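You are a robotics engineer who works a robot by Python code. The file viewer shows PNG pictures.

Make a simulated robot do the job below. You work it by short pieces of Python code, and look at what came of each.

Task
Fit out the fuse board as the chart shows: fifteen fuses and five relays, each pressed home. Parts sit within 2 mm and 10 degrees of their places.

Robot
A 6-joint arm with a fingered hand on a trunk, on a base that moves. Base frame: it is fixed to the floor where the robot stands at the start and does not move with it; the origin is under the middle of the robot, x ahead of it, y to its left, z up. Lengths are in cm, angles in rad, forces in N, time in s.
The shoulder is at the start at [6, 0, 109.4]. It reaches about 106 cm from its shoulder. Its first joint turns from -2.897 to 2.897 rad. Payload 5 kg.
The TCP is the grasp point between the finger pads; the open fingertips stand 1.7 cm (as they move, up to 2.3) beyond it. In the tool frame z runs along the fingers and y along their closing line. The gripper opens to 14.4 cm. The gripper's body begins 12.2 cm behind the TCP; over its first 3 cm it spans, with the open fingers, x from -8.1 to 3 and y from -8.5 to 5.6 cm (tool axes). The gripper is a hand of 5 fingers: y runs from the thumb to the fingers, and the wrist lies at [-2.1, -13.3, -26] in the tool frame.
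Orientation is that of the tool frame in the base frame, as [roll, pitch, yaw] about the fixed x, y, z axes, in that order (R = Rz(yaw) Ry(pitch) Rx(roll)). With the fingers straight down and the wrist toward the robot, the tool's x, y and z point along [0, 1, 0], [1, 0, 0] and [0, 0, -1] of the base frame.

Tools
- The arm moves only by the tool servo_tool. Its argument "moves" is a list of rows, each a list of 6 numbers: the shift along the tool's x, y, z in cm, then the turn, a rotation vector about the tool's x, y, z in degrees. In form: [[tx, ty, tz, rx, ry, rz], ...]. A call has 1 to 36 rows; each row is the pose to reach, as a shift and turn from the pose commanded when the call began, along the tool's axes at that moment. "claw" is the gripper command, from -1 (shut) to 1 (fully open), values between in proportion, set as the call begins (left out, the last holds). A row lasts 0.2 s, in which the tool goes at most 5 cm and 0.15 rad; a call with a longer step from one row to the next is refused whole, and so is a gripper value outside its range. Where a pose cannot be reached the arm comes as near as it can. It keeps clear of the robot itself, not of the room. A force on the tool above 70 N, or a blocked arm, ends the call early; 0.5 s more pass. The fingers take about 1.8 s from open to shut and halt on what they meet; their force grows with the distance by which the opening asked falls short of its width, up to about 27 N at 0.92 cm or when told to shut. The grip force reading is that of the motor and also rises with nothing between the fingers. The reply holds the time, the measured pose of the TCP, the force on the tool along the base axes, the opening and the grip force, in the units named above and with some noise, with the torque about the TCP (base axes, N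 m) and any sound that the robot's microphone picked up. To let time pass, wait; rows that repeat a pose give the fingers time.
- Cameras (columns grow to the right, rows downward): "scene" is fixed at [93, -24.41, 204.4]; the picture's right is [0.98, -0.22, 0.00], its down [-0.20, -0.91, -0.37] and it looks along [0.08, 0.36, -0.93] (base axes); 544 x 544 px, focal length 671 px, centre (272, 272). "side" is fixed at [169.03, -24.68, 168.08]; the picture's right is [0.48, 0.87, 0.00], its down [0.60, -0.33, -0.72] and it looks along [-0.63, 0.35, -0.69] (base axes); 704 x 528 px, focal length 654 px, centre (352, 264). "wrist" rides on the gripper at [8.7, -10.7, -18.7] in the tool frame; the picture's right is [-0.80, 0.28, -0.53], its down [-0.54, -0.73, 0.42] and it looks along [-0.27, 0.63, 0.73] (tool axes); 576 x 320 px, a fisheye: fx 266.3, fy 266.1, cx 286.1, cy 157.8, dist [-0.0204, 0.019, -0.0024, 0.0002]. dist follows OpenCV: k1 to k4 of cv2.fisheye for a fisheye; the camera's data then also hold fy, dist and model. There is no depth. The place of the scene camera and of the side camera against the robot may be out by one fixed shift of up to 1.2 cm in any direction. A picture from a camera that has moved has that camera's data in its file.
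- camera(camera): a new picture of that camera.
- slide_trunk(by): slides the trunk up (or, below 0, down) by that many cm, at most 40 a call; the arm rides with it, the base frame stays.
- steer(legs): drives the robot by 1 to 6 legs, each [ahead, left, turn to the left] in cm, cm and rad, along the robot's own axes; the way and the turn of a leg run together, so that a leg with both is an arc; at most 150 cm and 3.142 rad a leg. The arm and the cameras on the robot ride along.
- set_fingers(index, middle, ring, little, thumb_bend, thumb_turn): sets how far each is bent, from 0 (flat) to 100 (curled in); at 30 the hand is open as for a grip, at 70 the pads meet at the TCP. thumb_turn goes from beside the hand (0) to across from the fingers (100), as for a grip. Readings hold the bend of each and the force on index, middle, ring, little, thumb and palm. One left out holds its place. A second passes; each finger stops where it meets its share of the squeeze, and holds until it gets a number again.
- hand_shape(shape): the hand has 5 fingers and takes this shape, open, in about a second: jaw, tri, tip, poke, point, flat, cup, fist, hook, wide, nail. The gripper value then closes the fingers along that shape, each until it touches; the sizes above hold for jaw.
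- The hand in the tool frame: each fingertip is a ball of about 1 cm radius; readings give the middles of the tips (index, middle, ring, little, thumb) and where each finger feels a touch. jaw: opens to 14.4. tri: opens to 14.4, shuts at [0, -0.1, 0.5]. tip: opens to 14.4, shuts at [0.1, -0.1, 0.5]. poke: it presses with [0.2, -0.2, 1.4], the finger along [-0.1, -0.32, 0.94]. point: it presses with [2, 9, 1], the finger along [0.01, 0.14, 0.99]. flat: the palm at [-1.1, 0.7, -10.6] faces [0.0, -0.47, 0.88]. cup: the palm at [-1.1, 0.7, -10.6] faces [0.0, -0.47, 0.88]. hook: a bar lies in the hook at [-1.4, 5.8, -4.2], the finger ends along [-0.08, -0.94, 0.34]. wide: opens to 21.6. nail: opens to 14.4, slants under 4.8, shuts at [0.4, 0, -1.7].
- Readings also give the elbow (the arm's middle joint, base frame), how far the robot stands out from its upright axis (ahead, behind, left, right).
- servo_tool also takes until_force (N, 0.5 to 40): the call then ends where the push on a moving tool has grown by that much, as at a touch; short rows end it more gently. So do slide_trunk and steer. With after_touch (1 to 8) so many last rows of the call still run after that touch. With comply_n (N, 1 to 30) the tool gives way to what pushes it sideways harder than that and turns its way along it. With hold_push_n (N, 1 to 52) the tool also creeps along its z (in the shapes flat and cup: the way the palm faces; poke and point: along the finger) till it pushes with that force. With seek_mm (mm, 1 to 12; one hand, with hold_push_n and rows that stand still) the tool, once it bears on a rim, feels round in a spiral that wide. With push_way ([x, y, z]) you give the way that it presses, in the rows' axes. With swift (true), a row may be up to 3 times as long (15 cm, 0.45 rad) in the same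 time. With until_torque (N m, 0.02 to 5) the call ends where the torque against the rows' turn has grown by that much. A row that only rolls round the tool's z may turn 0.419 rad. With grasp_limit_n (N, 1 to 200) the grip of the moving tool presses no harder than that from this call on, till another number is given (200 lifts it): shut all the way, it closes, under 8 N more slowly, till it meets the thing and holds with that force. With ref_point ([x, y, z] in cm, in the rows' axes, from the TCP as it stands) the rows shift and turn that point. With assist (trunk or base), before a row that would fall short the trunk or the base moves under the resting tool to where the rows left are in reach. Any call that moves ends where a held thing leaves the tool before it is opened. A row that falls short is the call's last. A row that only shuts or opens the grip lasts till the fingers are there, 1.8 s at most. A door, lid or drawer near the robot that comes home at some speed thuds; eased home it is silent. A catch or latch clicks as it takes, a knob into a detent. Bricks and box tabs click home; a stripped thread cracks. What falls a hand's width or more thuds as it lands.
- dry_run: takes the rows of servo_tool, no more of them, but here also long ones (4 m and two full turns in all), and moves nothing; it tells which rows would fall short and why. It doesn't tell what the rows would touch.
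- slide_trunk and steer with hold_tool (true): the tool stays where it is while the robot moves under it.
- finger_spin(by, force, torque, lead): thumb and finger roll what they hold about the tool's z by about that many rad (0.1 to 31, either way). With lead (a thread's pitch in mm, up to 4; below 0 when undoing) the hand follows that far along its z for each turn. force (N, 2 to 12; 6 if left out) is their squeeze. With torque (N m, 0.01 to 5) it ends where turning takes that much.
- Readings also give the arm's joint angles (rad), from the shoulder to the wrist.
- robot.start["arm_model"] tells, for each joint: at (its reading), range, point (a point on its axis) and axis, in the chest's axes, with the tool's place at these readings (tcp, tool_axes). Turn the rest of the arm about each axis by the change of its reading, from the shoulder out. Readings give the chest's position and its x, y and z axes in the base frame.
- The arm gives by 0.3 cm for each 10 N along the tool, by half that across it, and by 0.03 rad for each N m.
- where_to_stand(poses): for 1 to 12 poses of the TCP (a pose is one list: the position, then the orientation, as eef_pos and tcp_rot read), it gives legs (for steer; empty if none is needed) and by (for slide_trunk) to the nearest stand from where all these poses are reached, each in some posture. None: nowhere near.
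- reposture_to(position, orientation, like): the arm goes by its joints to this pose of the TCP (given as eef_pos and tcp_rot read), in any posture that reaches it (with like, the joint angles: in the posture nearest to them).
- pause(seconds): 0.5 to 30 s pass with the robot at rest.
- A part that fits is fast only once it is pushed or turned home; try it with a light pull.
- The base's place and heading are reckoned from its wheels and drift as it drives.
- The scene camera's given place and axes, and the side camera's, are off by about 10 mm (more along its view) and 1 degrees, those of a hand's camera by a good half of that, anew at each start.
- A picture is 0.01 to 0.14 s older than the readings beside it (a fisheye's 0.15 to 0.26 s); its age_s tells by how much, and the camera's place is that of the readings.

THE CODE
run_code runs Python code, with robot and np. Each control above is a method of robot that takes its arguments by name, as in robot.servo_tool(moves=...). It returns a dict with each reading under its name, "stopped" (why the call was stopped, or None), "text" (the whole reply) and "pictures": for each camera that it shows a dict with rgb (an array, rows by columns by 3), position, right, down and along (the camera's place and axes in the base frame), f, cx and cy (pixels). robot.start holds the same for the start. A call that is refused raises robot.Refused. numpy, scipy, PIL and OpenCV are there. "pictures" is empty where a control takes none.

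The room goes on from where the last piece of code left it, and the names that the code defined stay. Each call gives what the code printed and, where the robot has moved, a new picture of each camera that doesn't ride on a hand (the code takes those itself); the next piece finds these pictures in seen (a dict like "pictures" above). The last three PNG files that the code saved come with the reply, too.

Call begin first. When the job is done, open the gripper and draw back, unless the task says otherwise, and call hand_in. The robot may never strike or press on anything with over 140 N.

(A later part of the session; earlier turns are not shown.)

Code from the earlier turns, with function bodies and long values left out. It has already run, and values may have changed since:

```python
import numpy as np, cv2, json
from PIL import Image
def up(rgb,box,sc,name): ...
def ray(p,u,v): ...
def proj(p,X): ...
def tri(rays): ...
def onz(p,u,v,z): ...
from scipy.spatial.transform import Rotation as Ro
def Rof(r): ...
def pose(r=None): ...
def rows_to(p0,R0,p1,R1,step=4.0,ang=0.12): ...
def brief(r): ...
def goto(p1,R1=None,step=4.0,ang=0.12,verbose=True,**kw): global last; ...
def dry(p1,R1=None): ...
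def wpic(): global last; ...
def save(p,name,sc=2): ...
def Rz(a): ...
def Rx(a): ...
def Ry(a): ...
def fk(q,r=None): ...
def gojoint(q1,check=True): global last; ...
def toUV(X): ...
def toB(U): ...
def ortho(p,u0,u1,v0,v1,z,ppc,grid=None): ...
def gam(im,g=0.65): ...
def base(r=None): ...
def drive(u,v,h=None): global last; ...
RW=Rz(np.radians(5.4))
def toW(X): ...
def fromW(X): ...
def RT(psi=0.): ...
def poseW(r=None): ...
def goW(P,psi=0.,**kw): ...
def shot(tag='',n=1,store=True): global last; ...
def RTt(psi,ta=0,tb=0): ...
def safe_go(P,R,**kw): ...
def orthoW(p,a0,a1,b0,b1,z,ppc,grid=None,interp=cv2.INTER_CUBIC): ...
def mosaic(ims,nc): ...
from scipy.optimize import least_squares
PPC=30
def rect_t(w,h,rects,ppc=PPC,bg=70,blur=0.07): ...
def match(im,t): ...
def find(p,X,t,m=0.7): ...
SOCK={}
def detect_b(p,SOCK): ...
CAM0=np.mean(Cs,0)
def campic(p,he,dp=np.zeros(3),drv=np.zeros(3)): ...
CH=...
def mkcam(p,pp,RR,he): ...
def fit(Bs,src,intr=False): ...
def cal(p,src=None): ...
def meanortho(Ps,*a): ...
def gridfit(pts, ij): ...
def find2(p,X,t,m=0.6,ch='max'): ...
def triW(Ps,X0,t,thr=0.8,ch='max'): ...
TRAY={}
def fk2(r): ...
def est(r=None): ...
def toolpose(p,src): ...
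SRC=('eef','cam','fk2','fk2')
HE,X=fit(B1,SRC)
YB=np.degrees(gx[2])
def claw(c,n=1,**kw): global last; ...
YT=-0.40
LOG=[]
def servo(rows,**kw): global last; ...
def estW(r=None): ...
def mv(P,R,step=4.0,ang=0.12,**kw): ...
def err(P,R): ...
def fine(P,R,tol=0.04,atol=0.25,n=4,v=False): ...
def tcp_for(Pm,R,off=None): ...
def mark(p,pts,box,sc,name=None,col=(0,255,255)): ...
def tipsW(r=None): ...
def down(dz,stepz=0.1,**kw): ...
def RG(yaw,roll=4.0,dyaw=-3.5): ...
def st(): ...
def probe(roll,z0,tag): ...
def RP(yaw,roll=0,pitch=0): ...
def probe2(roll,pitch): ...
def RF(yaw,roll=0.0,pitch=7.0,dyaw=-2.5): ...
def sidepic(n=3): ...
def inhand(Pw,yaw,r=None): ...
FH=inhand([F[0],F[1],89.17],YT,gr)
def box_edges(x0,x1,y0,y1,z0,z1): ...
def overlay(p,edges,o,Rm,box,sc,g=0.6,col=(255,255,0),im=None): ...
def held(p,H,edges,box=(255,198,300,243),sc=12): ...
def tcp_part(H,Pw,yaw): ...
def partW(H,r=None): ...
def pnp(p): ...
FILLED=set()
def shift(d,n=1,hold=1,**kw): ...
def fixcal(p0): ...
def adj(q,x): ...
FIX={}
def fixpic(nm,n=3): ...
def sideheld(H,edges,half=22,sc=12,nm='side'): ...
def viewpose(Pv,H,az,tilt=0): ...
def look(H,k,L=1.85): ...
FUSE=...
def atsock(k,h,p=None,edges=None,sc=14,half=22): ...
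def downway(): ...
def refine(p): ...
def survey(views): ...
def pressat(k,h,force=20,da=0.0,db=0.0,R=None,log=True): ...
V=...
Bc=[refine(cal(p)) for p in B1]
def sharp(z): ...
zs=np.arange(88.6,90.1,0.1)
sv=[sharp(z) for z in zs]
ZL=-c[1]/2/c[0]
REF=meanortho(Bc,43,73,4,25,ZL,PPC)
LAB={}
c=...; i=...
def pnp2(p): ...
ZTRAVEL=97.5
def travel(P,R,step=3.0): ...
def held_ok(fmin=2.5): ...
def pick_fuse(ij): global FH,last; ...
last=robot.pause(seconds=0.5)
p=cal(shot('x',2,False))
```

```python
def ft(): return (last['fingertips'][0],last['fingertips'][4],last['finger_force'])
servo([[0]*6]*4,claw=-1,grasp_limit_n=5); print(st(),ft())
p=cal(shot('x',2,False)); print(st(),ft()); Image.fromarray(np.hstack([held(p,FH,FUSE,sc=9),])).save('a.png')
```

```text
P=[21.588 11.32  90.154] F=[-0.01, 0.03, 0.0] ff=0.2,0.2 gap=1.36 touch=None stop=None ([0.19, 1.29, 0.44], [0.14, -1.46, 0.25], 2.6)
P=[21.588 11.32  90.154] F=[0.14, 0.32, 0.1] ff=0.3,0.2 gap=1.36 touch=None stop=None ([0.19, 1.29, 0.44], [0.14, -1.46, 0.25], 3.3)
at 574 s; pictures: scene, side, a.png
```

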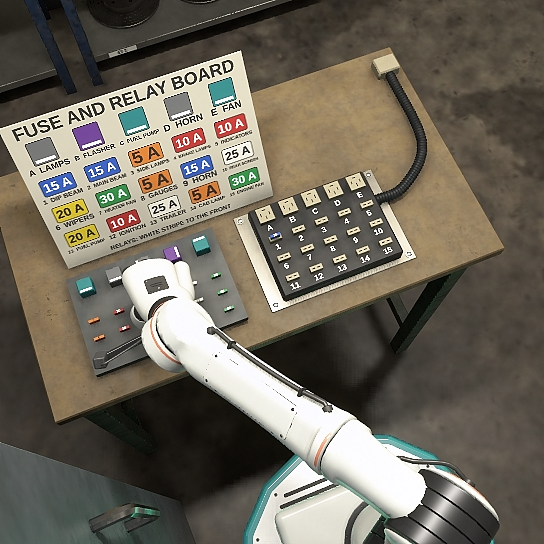

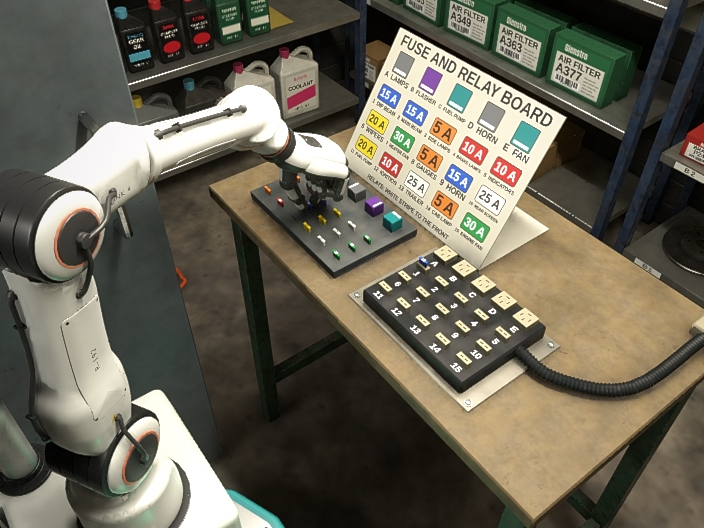

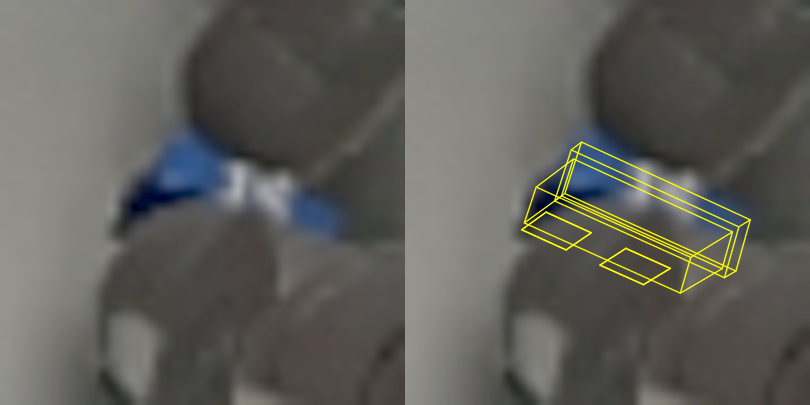

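```python
down(0.4,0.1); servo([[0]*6]*3,claw=-0.8); servo([[0]*6]*3,claw=-0.85); last=robot.pause(seconds=0.5); print(st(),ft())
F=TRAY[2,1]; R_=RF(YT)
down(-0.3,0.1); print(fine(tcp_for([F[0],F[1],89.55],R_),R_,tol=0.06,atol=0.4,n=3))
def grab_fuse(F):
    global last,FH
    for i in range(3):
        down(0.7,0.04,until_force=2.5)
        if estW()[0][2]<89.85: break
    last=robot.pause(seconds=0.5); print(' touch  ',st())
    for i in range(3):
        if max(last['finger forces'])<0.4: break
        down(-0.05,0.05); last=robot.pause(seconds=0.5); print(' ease   ',st())
    servo([[0]*6]*4,claw=-1,grasp_limit_n=4.5); print(' shut   ',st(),ft())
    for i in range(4):
        down(0.1,0.05); last=robot.pause(seconds=0.5); print(' press  ',st(),ft())
        if last['mean force'][2]>6: break
    g=last
    down(-0.75,0.08); p=cal(shot('x',2,False)); print(' lifted ',st(),ft())
    FH=inhand([F[0],F[1],89.17],YT,g); print(' in hand',FH[0])
    return held(p,FH,FUSE,sc=9)
Image.fromarray(grab_fuse(F)).save('a.png')
```

```text
P=[21.701 11.345 89.79 ] F=[-0.03, -0.15, -0.03] ff=0.0,0.0 gap=1.09 touch=None stop=None ([0.25, 1.49, 0.6], [-0.06, -1.62, 0.36], 0.1)
(array([ 0.019, -0.011,  0.027]), array([-0.035, -0.002, -0.243]))
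 touch   P=[21.684 11.18  89.659] F=[-0.08, -0.07, -0.02] ff=0.1,0.0 gap=1.1 touch=None stop=None
 shut    P=[21.684 11.18  89.662] F=[0.09, -0.19, 0.04] ff=4.4,4.7 gap=0.29 touch=[[0.07, 0.42, 0.44], [0.05, -0.28, 0.44]] stop=None ([0.24, 1.08, 0.62], [-0.1, -1.18, 0.39], 4.2)
 press   P=[21.656 11.203 89.663] F=[-0.02, -0.07, 1.2] ff=4.7,5.6 gap=0.26 touch=[[0.1, 0.41, 0.53], [-0.14, -0.19, 0.6]] stop=None ([0.24, 1.08, 0.62], [-0.1, -1.18, 0.39], 5.0)
 press   P=[21.649 11.208 89.664] F=[0.0, -0.6, 3.49] ff=5.3,7.6 gap=0.26 touch=[[0.25, 0.48, 0.71], [-0.32, -0.49, 0.89]] stop=None ([0.24, 1.08, 0.62], [-0.1, -1.18, 0.39], 4.5)
 press   P=[21.597 11.179 89.617] F=[0.43, 0.19, 5.2] ff=6.6,8.3 gap=0.32 touch=[[0.17, 0.53, 0.77], [-0.35, -0.56, 0.89]] stop=None ([0.23, 1.22, 0.61], [-0.1, -1.18, 0.39], 4.1)
 press   P=[21.645 11.236 89.687] F=[0.53, -0.86, 7.03] ff=5.0,12.8 gap=0.2 touch=[[0.07, 0.42, 0.52], [-0.34, -0.86, 1.11]] stop=None ([0.2, 1.18, 0.58], [-0.1, -1.18, 0.39], 4.3)
 lifted  P=[21.643 11.225 90.019] F=[-0.22, -0.2, -0.59] ff=4.3,4.6 gap=0.15 touch=[[0.16, 0.38, 0.55], [0.16, 0.0, 0.5]] stop=None ([0.2, 1.18, 0.58], [0.13, -1.03, 0.5], 4.3)
 in hand [ 0.007 -0.06   0.522]
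at 591 s; pictures: scene, side, a.png
```

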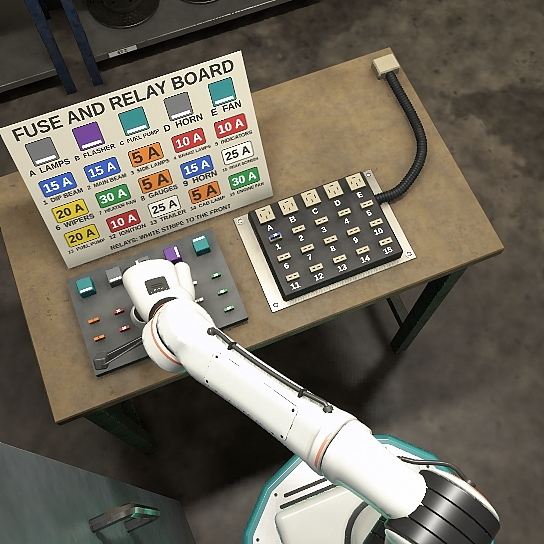

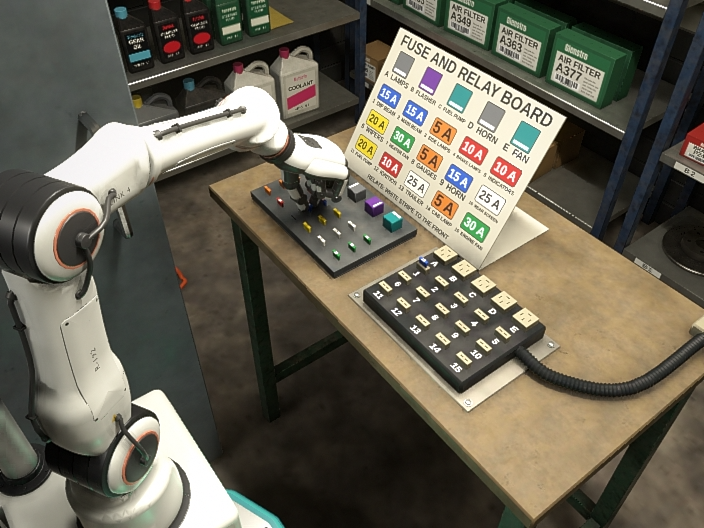

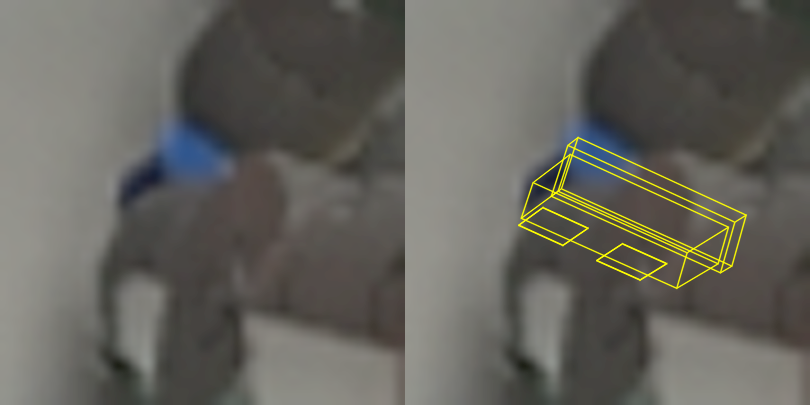

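```python
COL={0:'orange',1:'red',2:'blue',3:'yellow',4:'white',5:'green'}
def chan(im,c):
    im=im.astype(np.float32); R,G,B_=im[...,0],im[...,1],im[...,2]
    return {'blue':1.5*B_-R,'red':1.5*R-G,'orange':1.5*R-B_,'yellow':0.75*(R+G)-B_,'green':1.5*G-R,'white':im.min(2)}[c]
def orthoH(p,H,x0,x1,y0,y1,z=0):
    W=int(round((x1-x0)*PPC));Hh=int(round((y1-y0)*PPC))
    uu,vv=np.meshgrid(x0+(np.arange(W)+.5)/PPC,y1-(np.arange(Hh)+.5)/PPC)
    X=np.stack([uu.ravel(),vv.ravel(),np.full(uu.size,z)],1)@H[1].T+H[0]
    q=proj(mkcam(p,np.zeros(3),np.eye(3),HE),X).astype(np.float32)
    return cv2.remap(p['rgb'],q[:,0].reshape(Hh,W),q[:,1].reshape(Hh,W),cv2.INTER_CUBIC)
THEAD=rect_t(0.8,1.0,[(0.95,0,2.0,0.58,200)],bg=60,blur=0.06)   # left edge 0.05 left of the template's middle
def headfix(p,H,c):
    im=orthoH(p,H,-0.9-0.4-0.4,-0.9+0.4+0.4,-0.9,0.9)
    d,sc_=match(chan(im,c),THEAD)
    if d is None: return H,0,im,np.zeros(2)
    return (H[0]+H[1]@np.array([d[0],d[1],0]),H[1]),sc_,im,d
def fh_report(p,c):
    H2,sc_,im,d=headfix(p,FH,c); t=last['touch']; f=last['fingertips']
    print('  head shift',d,'score %.2f'%sc_,'-> in hand',H2[0],'| tips mid',(np.array(f[0])+f[4])/2,'touch mid',(np.array(t[0])+t[4])/2)
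    return H2,sc_
ims=[]
p=cal(shot('x',2,False)); H2,_=fh_report(p,'blue'); ims.append(held(p,H2,FUSE,sc=9))
down(-1.0,0.1); p=cal(shot('x',2,False)); H2,_=fh_report(p,'blue'); ims.append(held(p,H2,FUSE,sc=9)); print(st())
assert held_ok()
def carry(k,H,c,L=1.85):
    Pt,Rt=tcp_part(H,SOCK[k]+[0,0,L+1.2],YB)
    P0,_=estW(); mv([P0[0],P0[1],P0[2]+2],est()[1],step=0.5); travel(Pt,Rt,step=1.8); assert held_ok(),st()
    mv(Pt+[0,0,0.6],Rt,step=1.0); fine(Pt+[0,0,0.4],Rt,tol=0.15,atol=0.4,n=2); down(0.4,0.2)
carry(2,H2,'blue')
p=cal(shot('x',2,False)); H2,_=fh_report(p,'blue'); ims.append(held(p,H2,FUSE,sc=9)); print(st())
Image.fromarray(np.vstack(ims)).save('a.png')
```

```text
head shift [-0.135  0.198] score 0.93 -> in hand [0.148 0.133 0.539] | tips mid [0.165 0.075 0.54 ] touch mid [0.08  0.135 0.5  ]
  head shift [-0.106  0.186] score 0.96 -> in hand [0.118 0.122 0.535] | tips mid [0.105 0.055 0.5  ] touch mid [0.115 0.115 0.515]
P=[21.589 11.214 91.032] F=[-0.25, 0.17, -0.21] ff=4.5,4.6 gap=0.18 touch=[[0.12, 0.31, 0.48], [0.11, -0.08, 0.55]] stop=None
  head shift [-0.128  0.157] score 0.85 -> in hand [0.139 0.092 0.538] | tips mid [0.105 0.055 0.5  ] touch mid [0.105 0.16  0.485]
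P=[53.389 16.719 94.224] F=[0.02, -0.16, -0.39] ff=4.5,4.5 gap=0.18 touch=[[0.12, 0.46, 0.45], [0.09, -0.14, 0.52]] stop=None
at 604 s; pictures: scene, side, a.png
```

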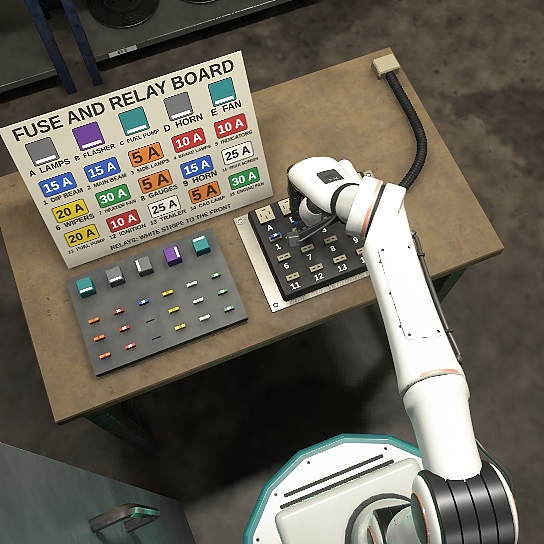

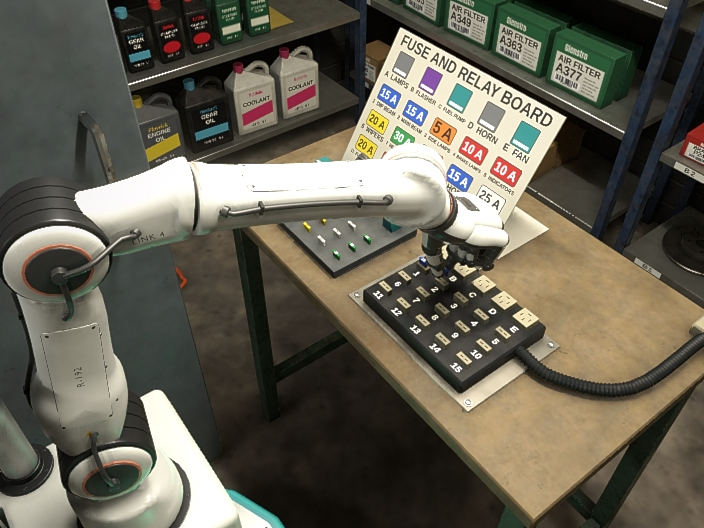

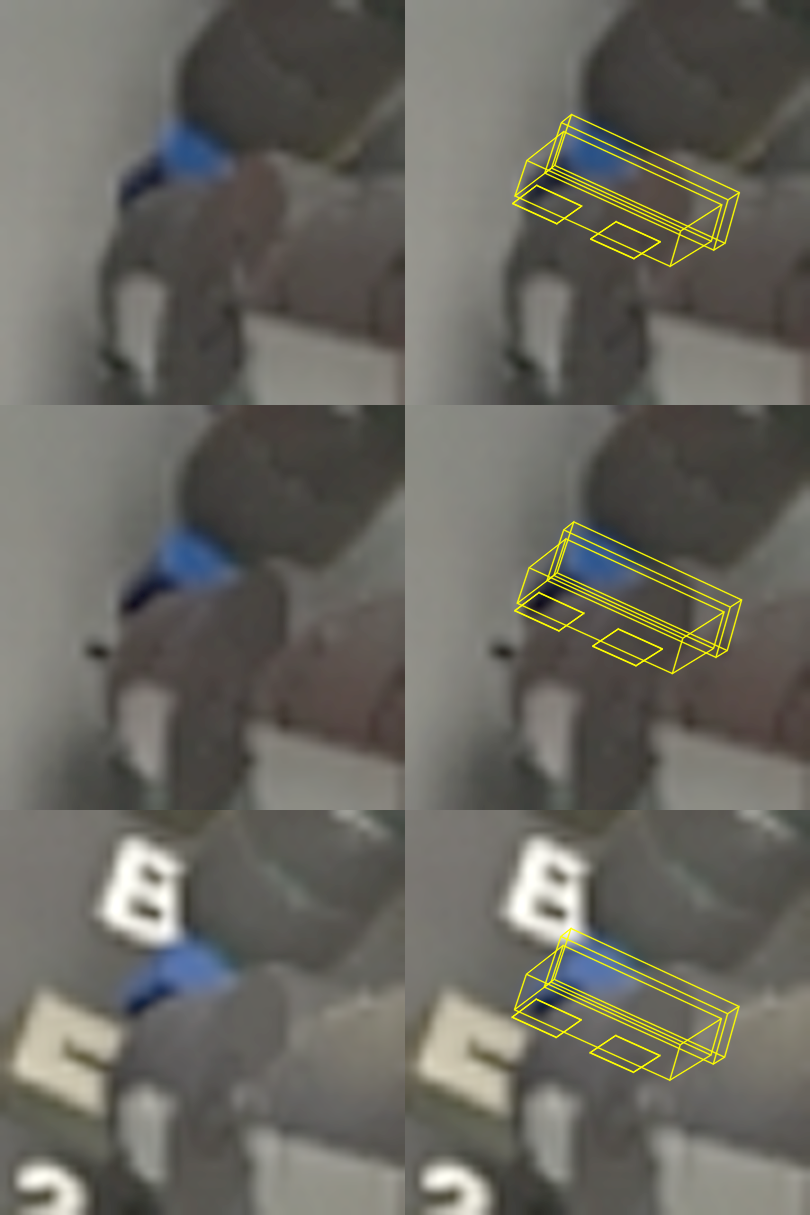

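```python
def align(k,H,L=1.85,zend=0.2,bias=(0.03,0.0)):
    for i in range(7):
        p,tip,ang,n=look(H,k,L); tip=tip-[bias[0],bias[1],0]
        if tip[2]<zend+0.1 and np.abs(tip[:2]).max()<0.06: break
        shift([-0.85*tip[0],-0.85*tip[1],-np.clip(tip[2]-zend,0,0.45)],2)
    print('  aligned',i,'tip',tip,'ang',ang,'n',n,'F',last['mean force']); return p,tip
def insert_fuse(k,H,verbose=True):
    global last
    p,tip=align(k,H)
    down(tip[2]+0.25,0.05); p,tip,ang,n=look(H,k); print('  push1 tip',tip,st()[26:])
    im1=atsock(k,1.85,p,sc=9)
    down(0.4,0.04); p,tip,ang,n=look(H,k); print('  push2 tip',tip,st()[26:])
    im2=atsock(k,1.85,p,sc=9)
    assert held_ok()
    servo([[0]*6]*6,claw=-1,grasp_limit_n=16); last=robot.pause(seconds=0.7); print('  squeeze',st()[26:])
    servo([[0]*6]*6,hold_push_n=11,seek_mm=3,push_way=downway()); snap='snap' in last['text'].split('stopped')[0]
    print('  seek',[l for l in last['text'].split('\n') if 'since the first' in l],last['stopped'])
    p,tip,ang,n=look(H,k); print('  after tip',tip,st()[26:])
    return snap,np.hstack([im1,im2[:,396:],atsock(k,1.22,p,sc=9)[:,396:]])
snap,im=insert_fuse(2,H2); Image.fromarray(im).save('a.png')
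```

```text
aligned 2 tip [-0.025 -0.004  0.188] ang [0.093 0.018 0.104] n 17 F [0.26, 0.04, -0.1]
  push1 tip [ 0.01   0.051 -0.095] =[0.01, -0.46, 2.49] ff=4.5,4.9 gap=0.0 touch=[[0.19, 0.44, 0.49], [0.14, -0.22, 0.65]] stop=None
  push2 tip [-0.034 -0.039 -0.547] =[-0.39, 0.73, 1.73] ff=3.8,4.1 gap=0.16 touch=[[0.17, 0.27, 0.23], [0.06, -0.14, 0.23]] stop=None
  squeeze =[0.31, -0.18, -0.04] ff=13.8,13.9 gap=0.15 touch=[[0.13, 0.44, 0.24], [0.16, -0.15, 0.29]] stop=None
   SOUND ['heard: snap']
  seek ['the tool went since the first touch: [-0.12, 0.11, -0.62]'] stopped in row 6: it sank and bears again, or is held from two sides; the commanded pose is now the measured one
  after tip [-0.117  0.099 -1.284] =[0.57, -1.66, 3.05] ff=13.8,15.8 gap=0.08 touch=[[0.18, 0.29, 0.38], [0.09, -0.09, 0.39]] stop=None
at 619 s; pictures: scene, side, a.png
```

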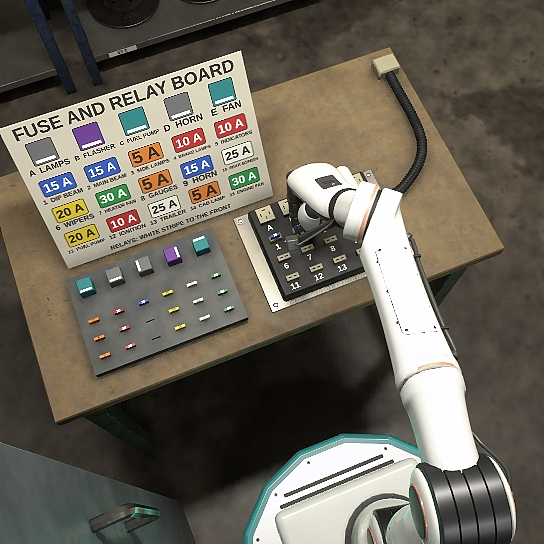

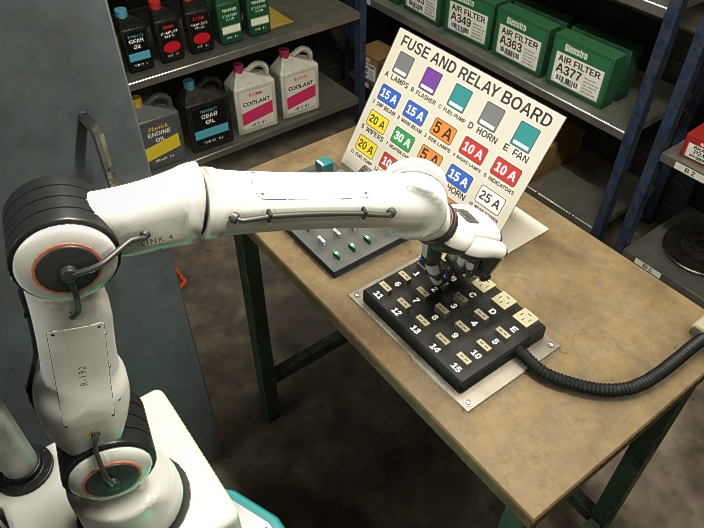

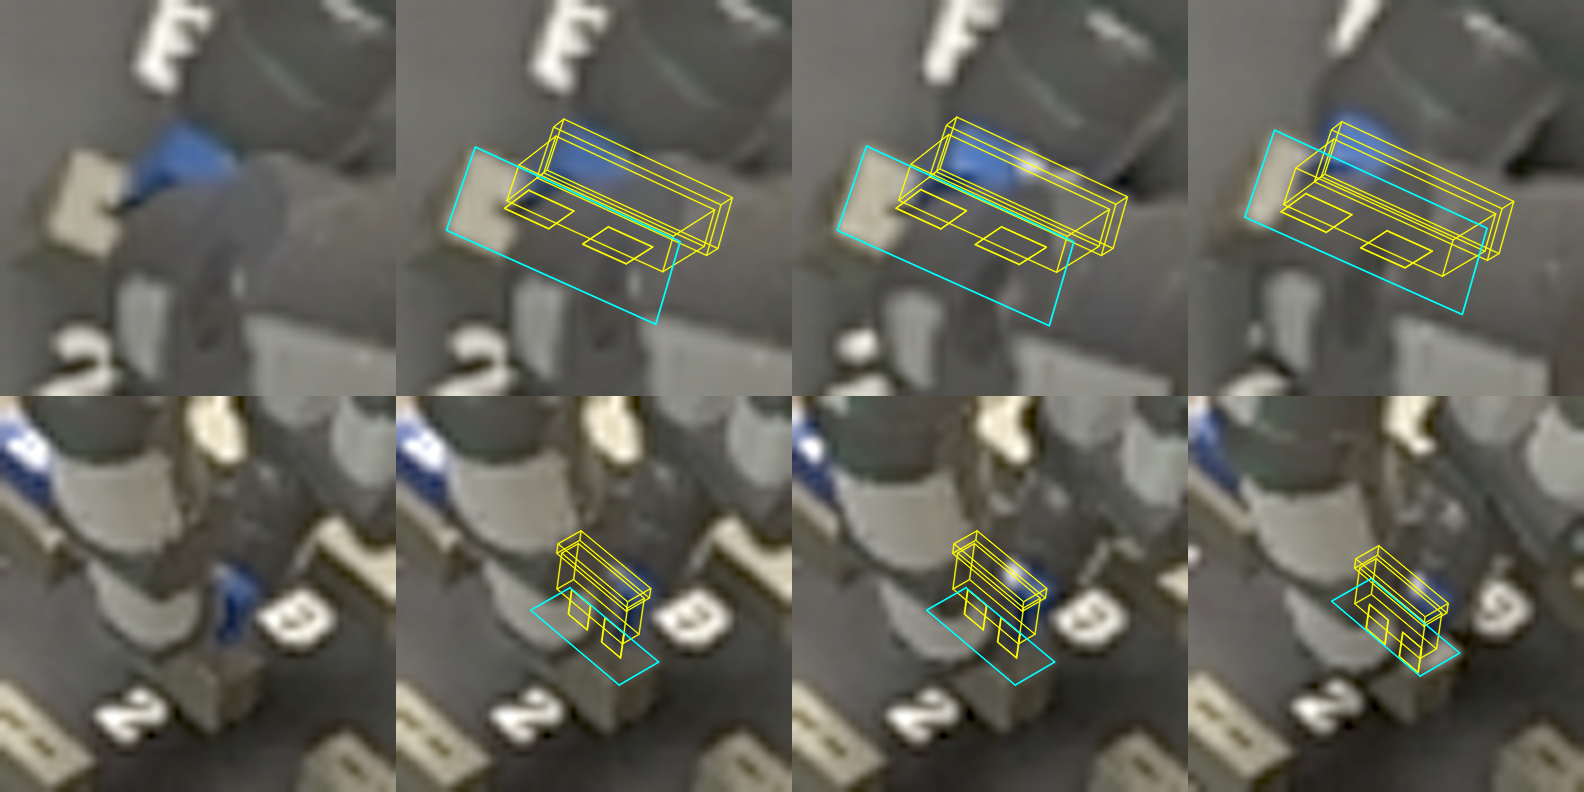

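```python
def release(k):
    servo([[0]*6]*3,claw=-0.82,grasp_limit_n=200)
    down(-2.6,0.4); FILLED.add(k)
    assert max(last['finger forces'])<0.6, st()
def grab_fuse(F,v=False):
    global last,FH
    for i in range(3):
        down(0.7,0.04,until_force=2.5)
        if estW()[0][2]<89.85: break
    last=robot.pause(seconds=0.5)
    for i in range(4):
        if max(last['finger forces'])<0.4: break
        down(-0.05,0.05); last=robot.pause(seconds=0.5)
    servo([[0]*6]*4,claw=-1,grasp_limit_n=4.5); print('  shut   ',st())
    for i in range(3):
        down(0.1,0.05); last=robot.pause(seconds=0.5)
        if last['mean force'][2]>3.5: break
    g=last
    down(-0.62,0.08); last=robot.pause(seconds=1.0); print('  lifted ',st())
    FH=inhand([F[0],F[1],89.17],YT,g)
def get_fuse(ij):
    global last
    F=TRAY[ij]; R_=RF(YT); c=COL[ij[0]]
    servo([[0]*6]*2,claw=-0.85,grasp_limit_n=200)
    travel(tcp_for([F[0],F[1],97],R_),R_)
    mv(tcp_for([F[0],F[1],93.5],R_),R_,step=2)
    p=cal(shot('x',2,False)); u,v=proj(p,fromW(F))[0].astype(int); im0=gam(mark(p,[],(u-22,v-22,u+22,v+22),9),0.8)
    mv(tcp_for([F[0],F[1],90.3],R_),R_,step=0.8)
    for tr in range(3):
        fine(tcp_for([F[0],F[1],89.6],R_),R_,tol=0.06,atol=0.4,n=3)
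        assert abs(last['ft_force'][2])<3, st()
        grab_fuse(F)
        t=last.get('touch')
        if held_ok(3.2) and (t[0][2]+t[4][2])/2<0.72 and last['mean force'][2]<1.0: break
        print('  weak grip, setting back'); down(0.3,0.1); servo([[0]*6]*3,claw=-0.8); servo([[0]*6]*3,claw=-0.85); down(-0.3,0.1)
    else: raise RuntimeError('no grip')
    down(-1.0,0.1); p=cal(shot('x',2,False)); assert held_ok(),st()
    H2,sc_=fh_report(p,c)
    return H2,sc_,np.vstack([im0,held(p,H2,FUSE,box=(255,198,299,242),sc=9)[:,396:]])
def do_fuse(ij,k,name='a.png'):
    global H2
    print('fuse',COL[ij[0]],ij,'->',k)
    H2,sc_,im0=get_fuse(ij); Image.fromarray(im0).save(name)
    assert sc_>0.8 and abs(H2[0][0]-0.1)<0.3 and abs(H2[0][1])<0.35,'odd head'
    carry(k,H2,COL[ij[0]])
    snap,im=insert_fuse(k,H2); Image.fromarray(np.hstack([im0,im[:,396:]])).save(name)
    if snap: release(k)
    return snap
release(2)
print(do_fuse((2,0),9))
```

```text
fuse blue (2, 0) -> 9
  shut    P=[21.676 14.714 89.652] F=[-0.07, 0.17, 0.45] ff=4.9,4.6 gap=0.0 touch=[[0.12, 0.39, 0.57], [0.12, -0.19, 0.46]] stop=None
  lifted  P=[21.666 14.677 90.187] F=[0.17, -0.08, 0.14] ff=4.9,4.8 gap=0.0 touch=[[0.12, 0.22, 0.56], [0.08, -0.28, 0.48]] stop=None
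  head shift [-0.026  0.007] score 0.95 -> in hand [ 0.069 -0.079  0.54 ] | tips mid [ 0.11  -0.115  0.52 ] touch mid [ 0.055 -0.065  0.55 ]
  aligned 3 tip [-0.021  0.028  0.214] ang [-0.232  0.228 -0.023] n 29 F [0.06, -0.21, 0.35]
  push1 tip [ 0.039 -0.029 -0.132] =[-0.2, 0.28, 2.75] ff=5.5,5.2 gap=0.0 touch=[[0.08, 0.33, 0.58], [0.1, -0.28, 0.48]] stop=None
  push2 tip [ 0.072  0.002 -0.58 ] =[-0.68, 0.49, 2.3] ff=4.4,4.5 gap=0.0 touch=[[0.18, 0.16, 0.35], [0.08, -0.26, 0.23]] stop=None
  squeeze =[0.8, -0.07, 0.52] ff=15.6,15.7 gap=0.05 touch=[[0.28, 0.21, 0.39], [0.15, -0.23, 0.21]] stop=None
   SOUND ['heard: snap']
  seek ['the tool went since the first touch: [-0.02, -0.03, -0.51]'] stopped in row 6: it sank and bears again, or is held from two sides; the commanded pose is now the measured one
  after tip [ 0.046 -0.009 -1.258] =[0.76, -1.61, 2.93] ff=15.7,17.4 gap=0.1 touch=[[0.34, 0.19, 0.48], [0.24, -0.37, 0.4]] stop=None
True
at 676 s; pictures: scene, side, a.png
```

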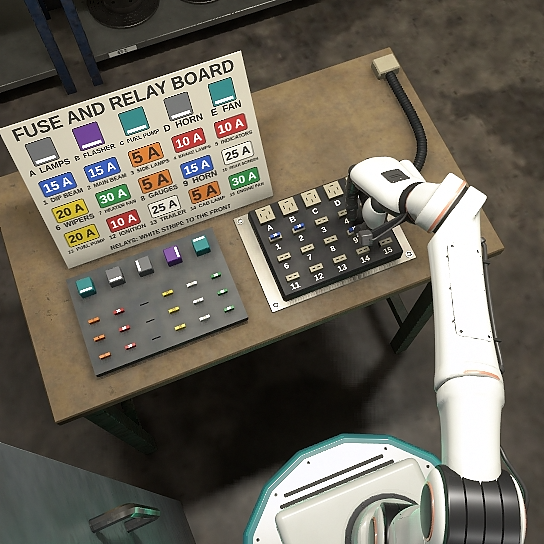

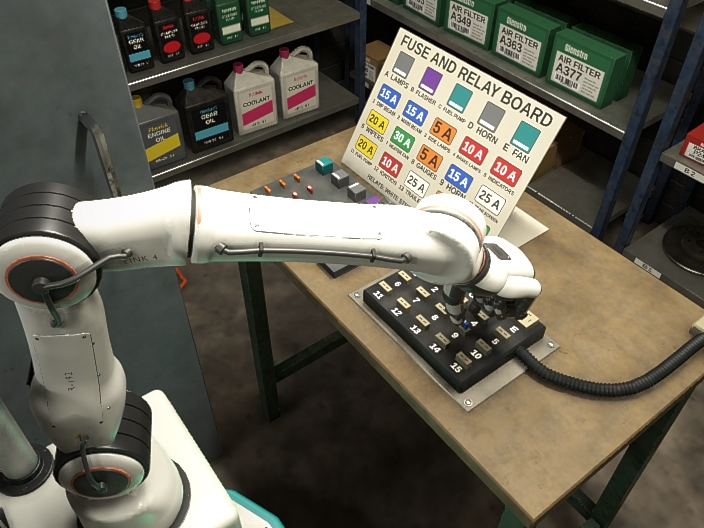

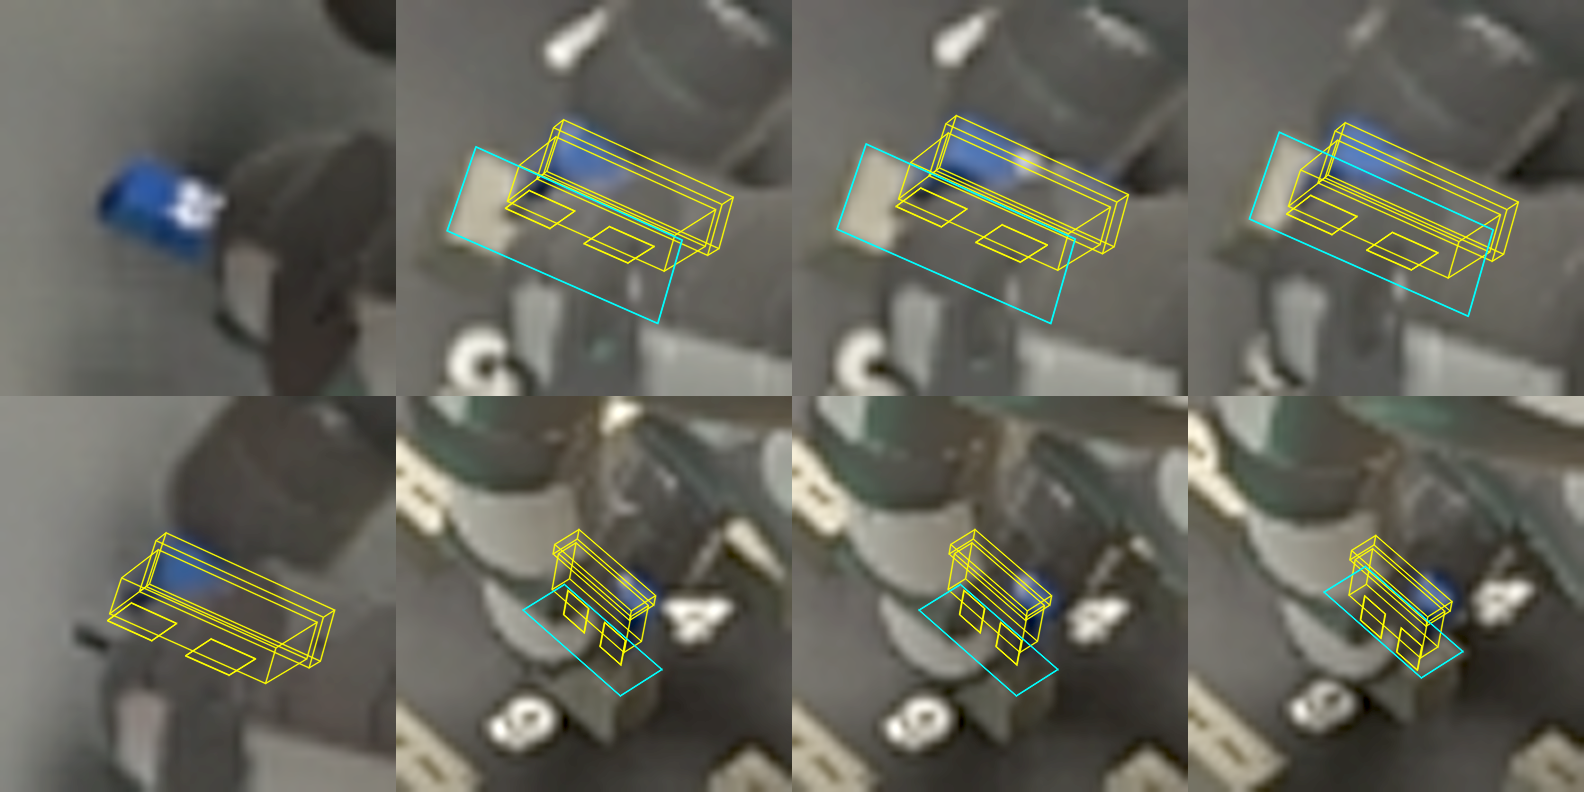

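```python
assert do_fuse((1,2),4,'a.png')
assert do_fuse((1,1),5,'b.png')
```

```text
fuse red (1, 2) -> 4
  shut    P=[17.084  7.716 89.707] F=[-0.2, 0.1, 0.28] ff=4.2,4.0 gap=0.0 touch=[[0.07, 0.24, 0.59], [0.04, -0.35, 0.49]] stop=None
  lifted  P=[17.077  7.719 90.104] F=[-0.39, 0.16, 0.11] ff=4.2,4.0 gap=0.12 touch=[[0.07, 0.22, 0.59], [0.13, -0.25, 0.51]] stop=None
  head shift [-0.057 -0.022] score 0.97 -> in hand [ 0.25  -0.076  0.481] | tips mid [ 0.145 -0.05   0.51 ] touch mid [ 0.195 -0.04   0.48 ]
  aligned 2 tip [0.006 0.025 0.237] ang [-0.092  0.231  0.054] n 25 F [-0.48, 0.13, 0.12]
  push1 tip [ 0.024 -0.015 -0.092] =[0.48, 0.44, 2.54] ff=5.1,4.7 gap=0.13 touch=[[0.2, 0.36, 0.61], [0.15, -0.25, 0.37]] stop=None
  push2 tip [ 0.059 -0.036 -0.554] =[0.11, 1.11, 3.16] ff=4.5,3.7 gap=0.18 touch=[[0.17, 0.18, 0.36], [0.12, -0.21, 0.21]] stop=None
  squeeze =[0.08, 2.25, 1.38] ff=15.2,13.3 gap=0.12 touch=[[0.24, 0.17, 0.37], [0.05, -0.25, 0.18]] stop=None
   SOUND ['heard: snap']
  seek ['the tool went since the first touch: [-0.09, 0.1, -0.5]'] stopped in row 6: it sank and bears again, or is held from two sides; the commanded pose is now the measured one
  after tip [-0.058  0.109 -1.141] =[0.5, -1.55, 0.74] ff=13.2,15.5 gap=0.07 touch=[[0.23, 0.1, 0.4], [0.13, -0.31, 0.43]] stop=None
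fuse red (1, 1) -> 5
  shut    P=[17.1   11.342 89.696] F=[0.08, 0.08, 0.19] ff=4.5,4.9 gap=0.06 touch=[[0.19, 0.15, 0.46], [-0.06, -0.35, 0.63]] stop=None
  lifted  P=[16.997 11.231 90.188] F=[0.06, -0.09, -0.16] ff=4.9,4.9 gap=0.15 touch=[[0.02, 0.21, 0.5], [0.12, -0.25, 0.46]] stop=None
  head shift [-0.151  0.041] score 0.97 -> in hand [ 0.219 -0.043  0.553] | tips mid [ 0.085 -0.02   0.565] touch mid [0.06  0.05  0.535]
  aligned 3 tip [-0.016 -0.022  0.174] ang [-0.15   0.084  0.402] n 30 F [-0.46, -0.31, 0.29]
  push1 tip [ 0.068  0.038 -0.084] =[-0.22, -0.18, 2.85] ff=4.7,4.3 gap=0.0 touch=[[0.07, 0.2, 0.57], [0.01, -0.29, 0.41]] stop=None
  push2 tip [ 0.057  0.02  -0.489] =[-0.08, 0.91, 2.63] ff=3.8,3.6 gap=0.0 touch=[[0.2, 0.18, 0.41], [0.16, -0.25, 0.29]] stop=None
  squeeze =[1.74, 0.57, 0.53] ff=15.1,14.4 gap=0.02 touch=[[0.33, 0.13, 0.35], [0.08, -0.18, 0.25]] stop=None
   SOUND ['heard: snap']
  seek ['the tool went since the first touch: [0.0, 0.02, -0.54]'] stopped in row 6: it sank and bears again, or is held from two sides; the commanded pose is now the measured one
  after tip [ 0.052  0.054 -1.203] =[0.85, -0.08, 2.11] ff=14.8,15.7 gap=0.03 touch=[[0.38, 0.22, 0.51], [0.3, -0.19, 0.38]] stop=None
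at 796 s; pictures: scene, side, a.png, b.png
```

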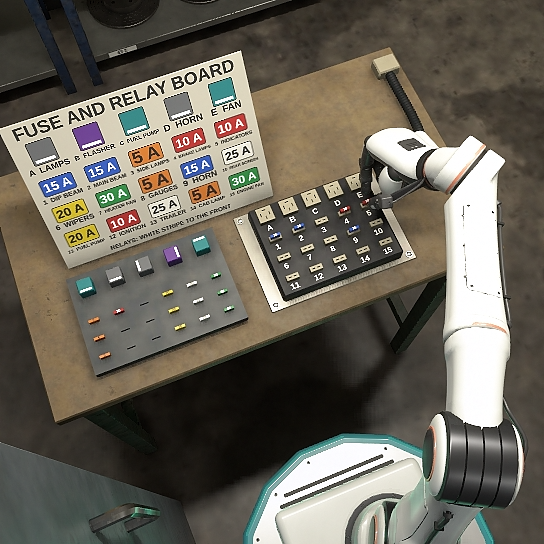

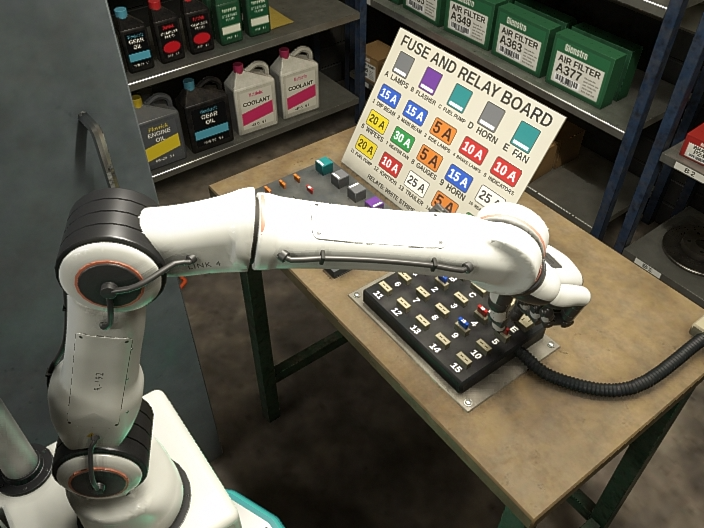

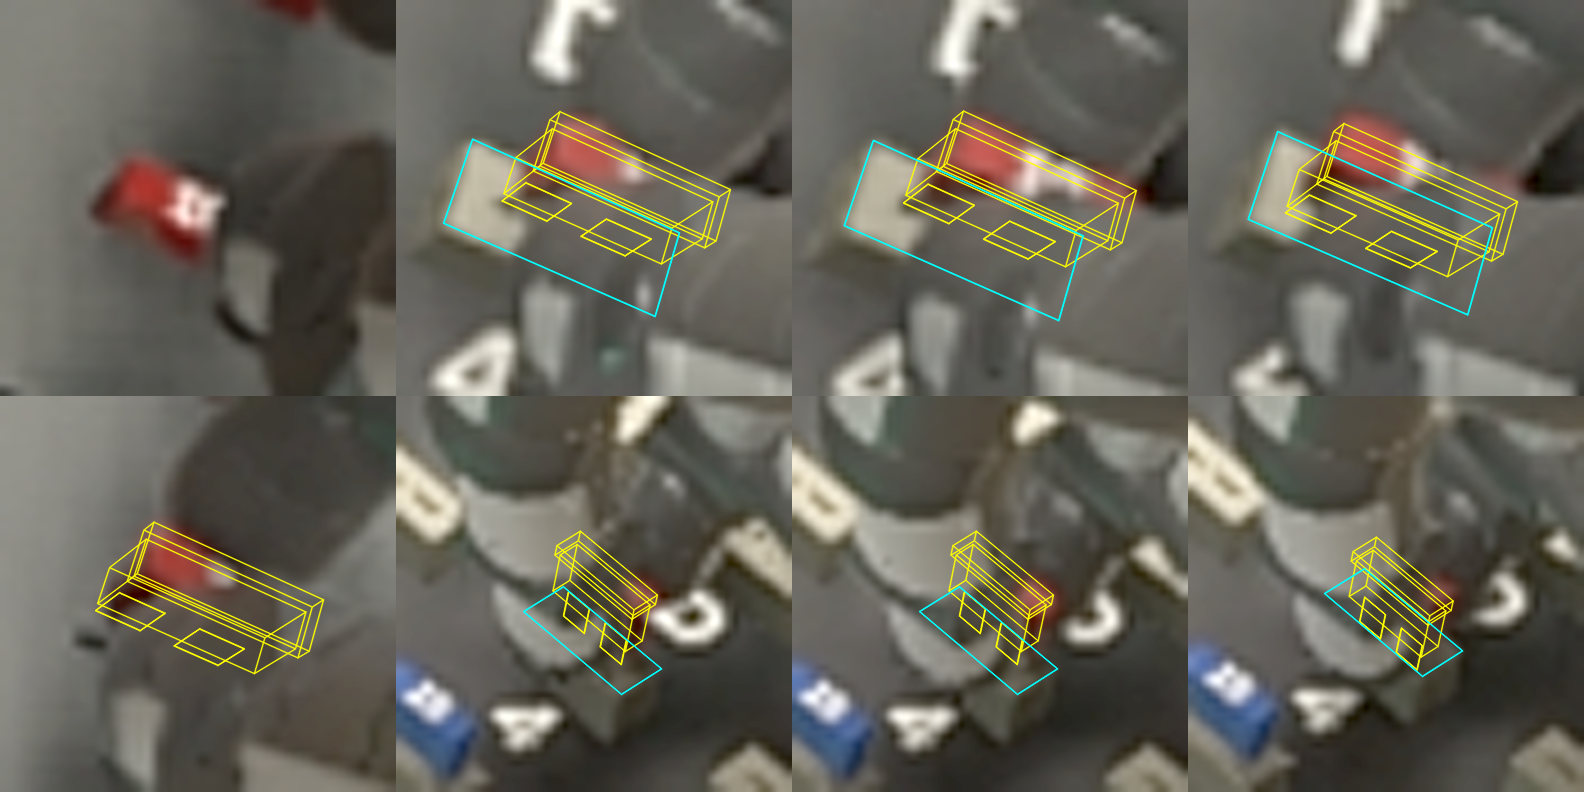

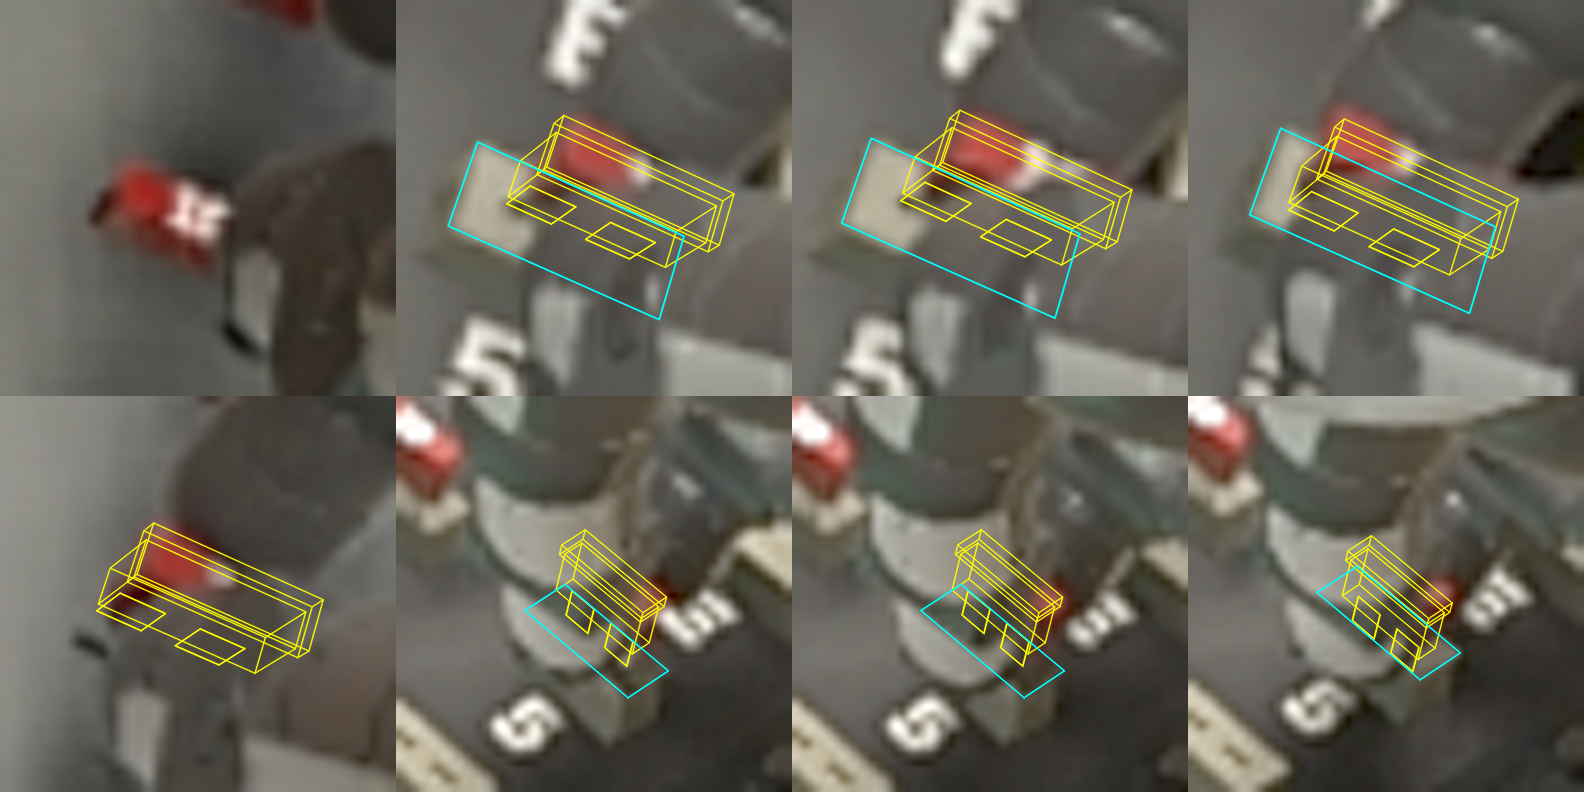

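```python
R_=RF(YT); travel(tcp_for([16.5,7.7,97],R_),R_)
p_,R2,pts=fk(last['joint angles'],CH); print('elbow',toW(pts[3]),'wrist',toW(pts[5]),'camera',toW(p_+R2@CAM0))
p=cal(shot('x',2,False)); save(p,'a.png')
# door edge from the fixed cameras
for z in (90,110,130):
    sq=FIX['side']; 
    rays=[ray(sq,104,0),ray(sq,222,456)]
    n=np.cross(rays[0][1],rays[1][1]); o=rays[0][0]
    print(z,toW(onz(sq,222,456,0)))
    break
print(toW(tri([ray(FIX['side'],100,125),ray(FIX['scene'],96,522)])[0]))
```

```text
elbow [ 46.554 -38.325 125.941] wrist [ 21.501  -5.713 123.226] camera [ 10.031  -2.587 117.144]
90 [  6.96  -13.258   0.   ]
[  7.974 -20.    111.826]
at 803 s; pictures: scene, side, a.png
```

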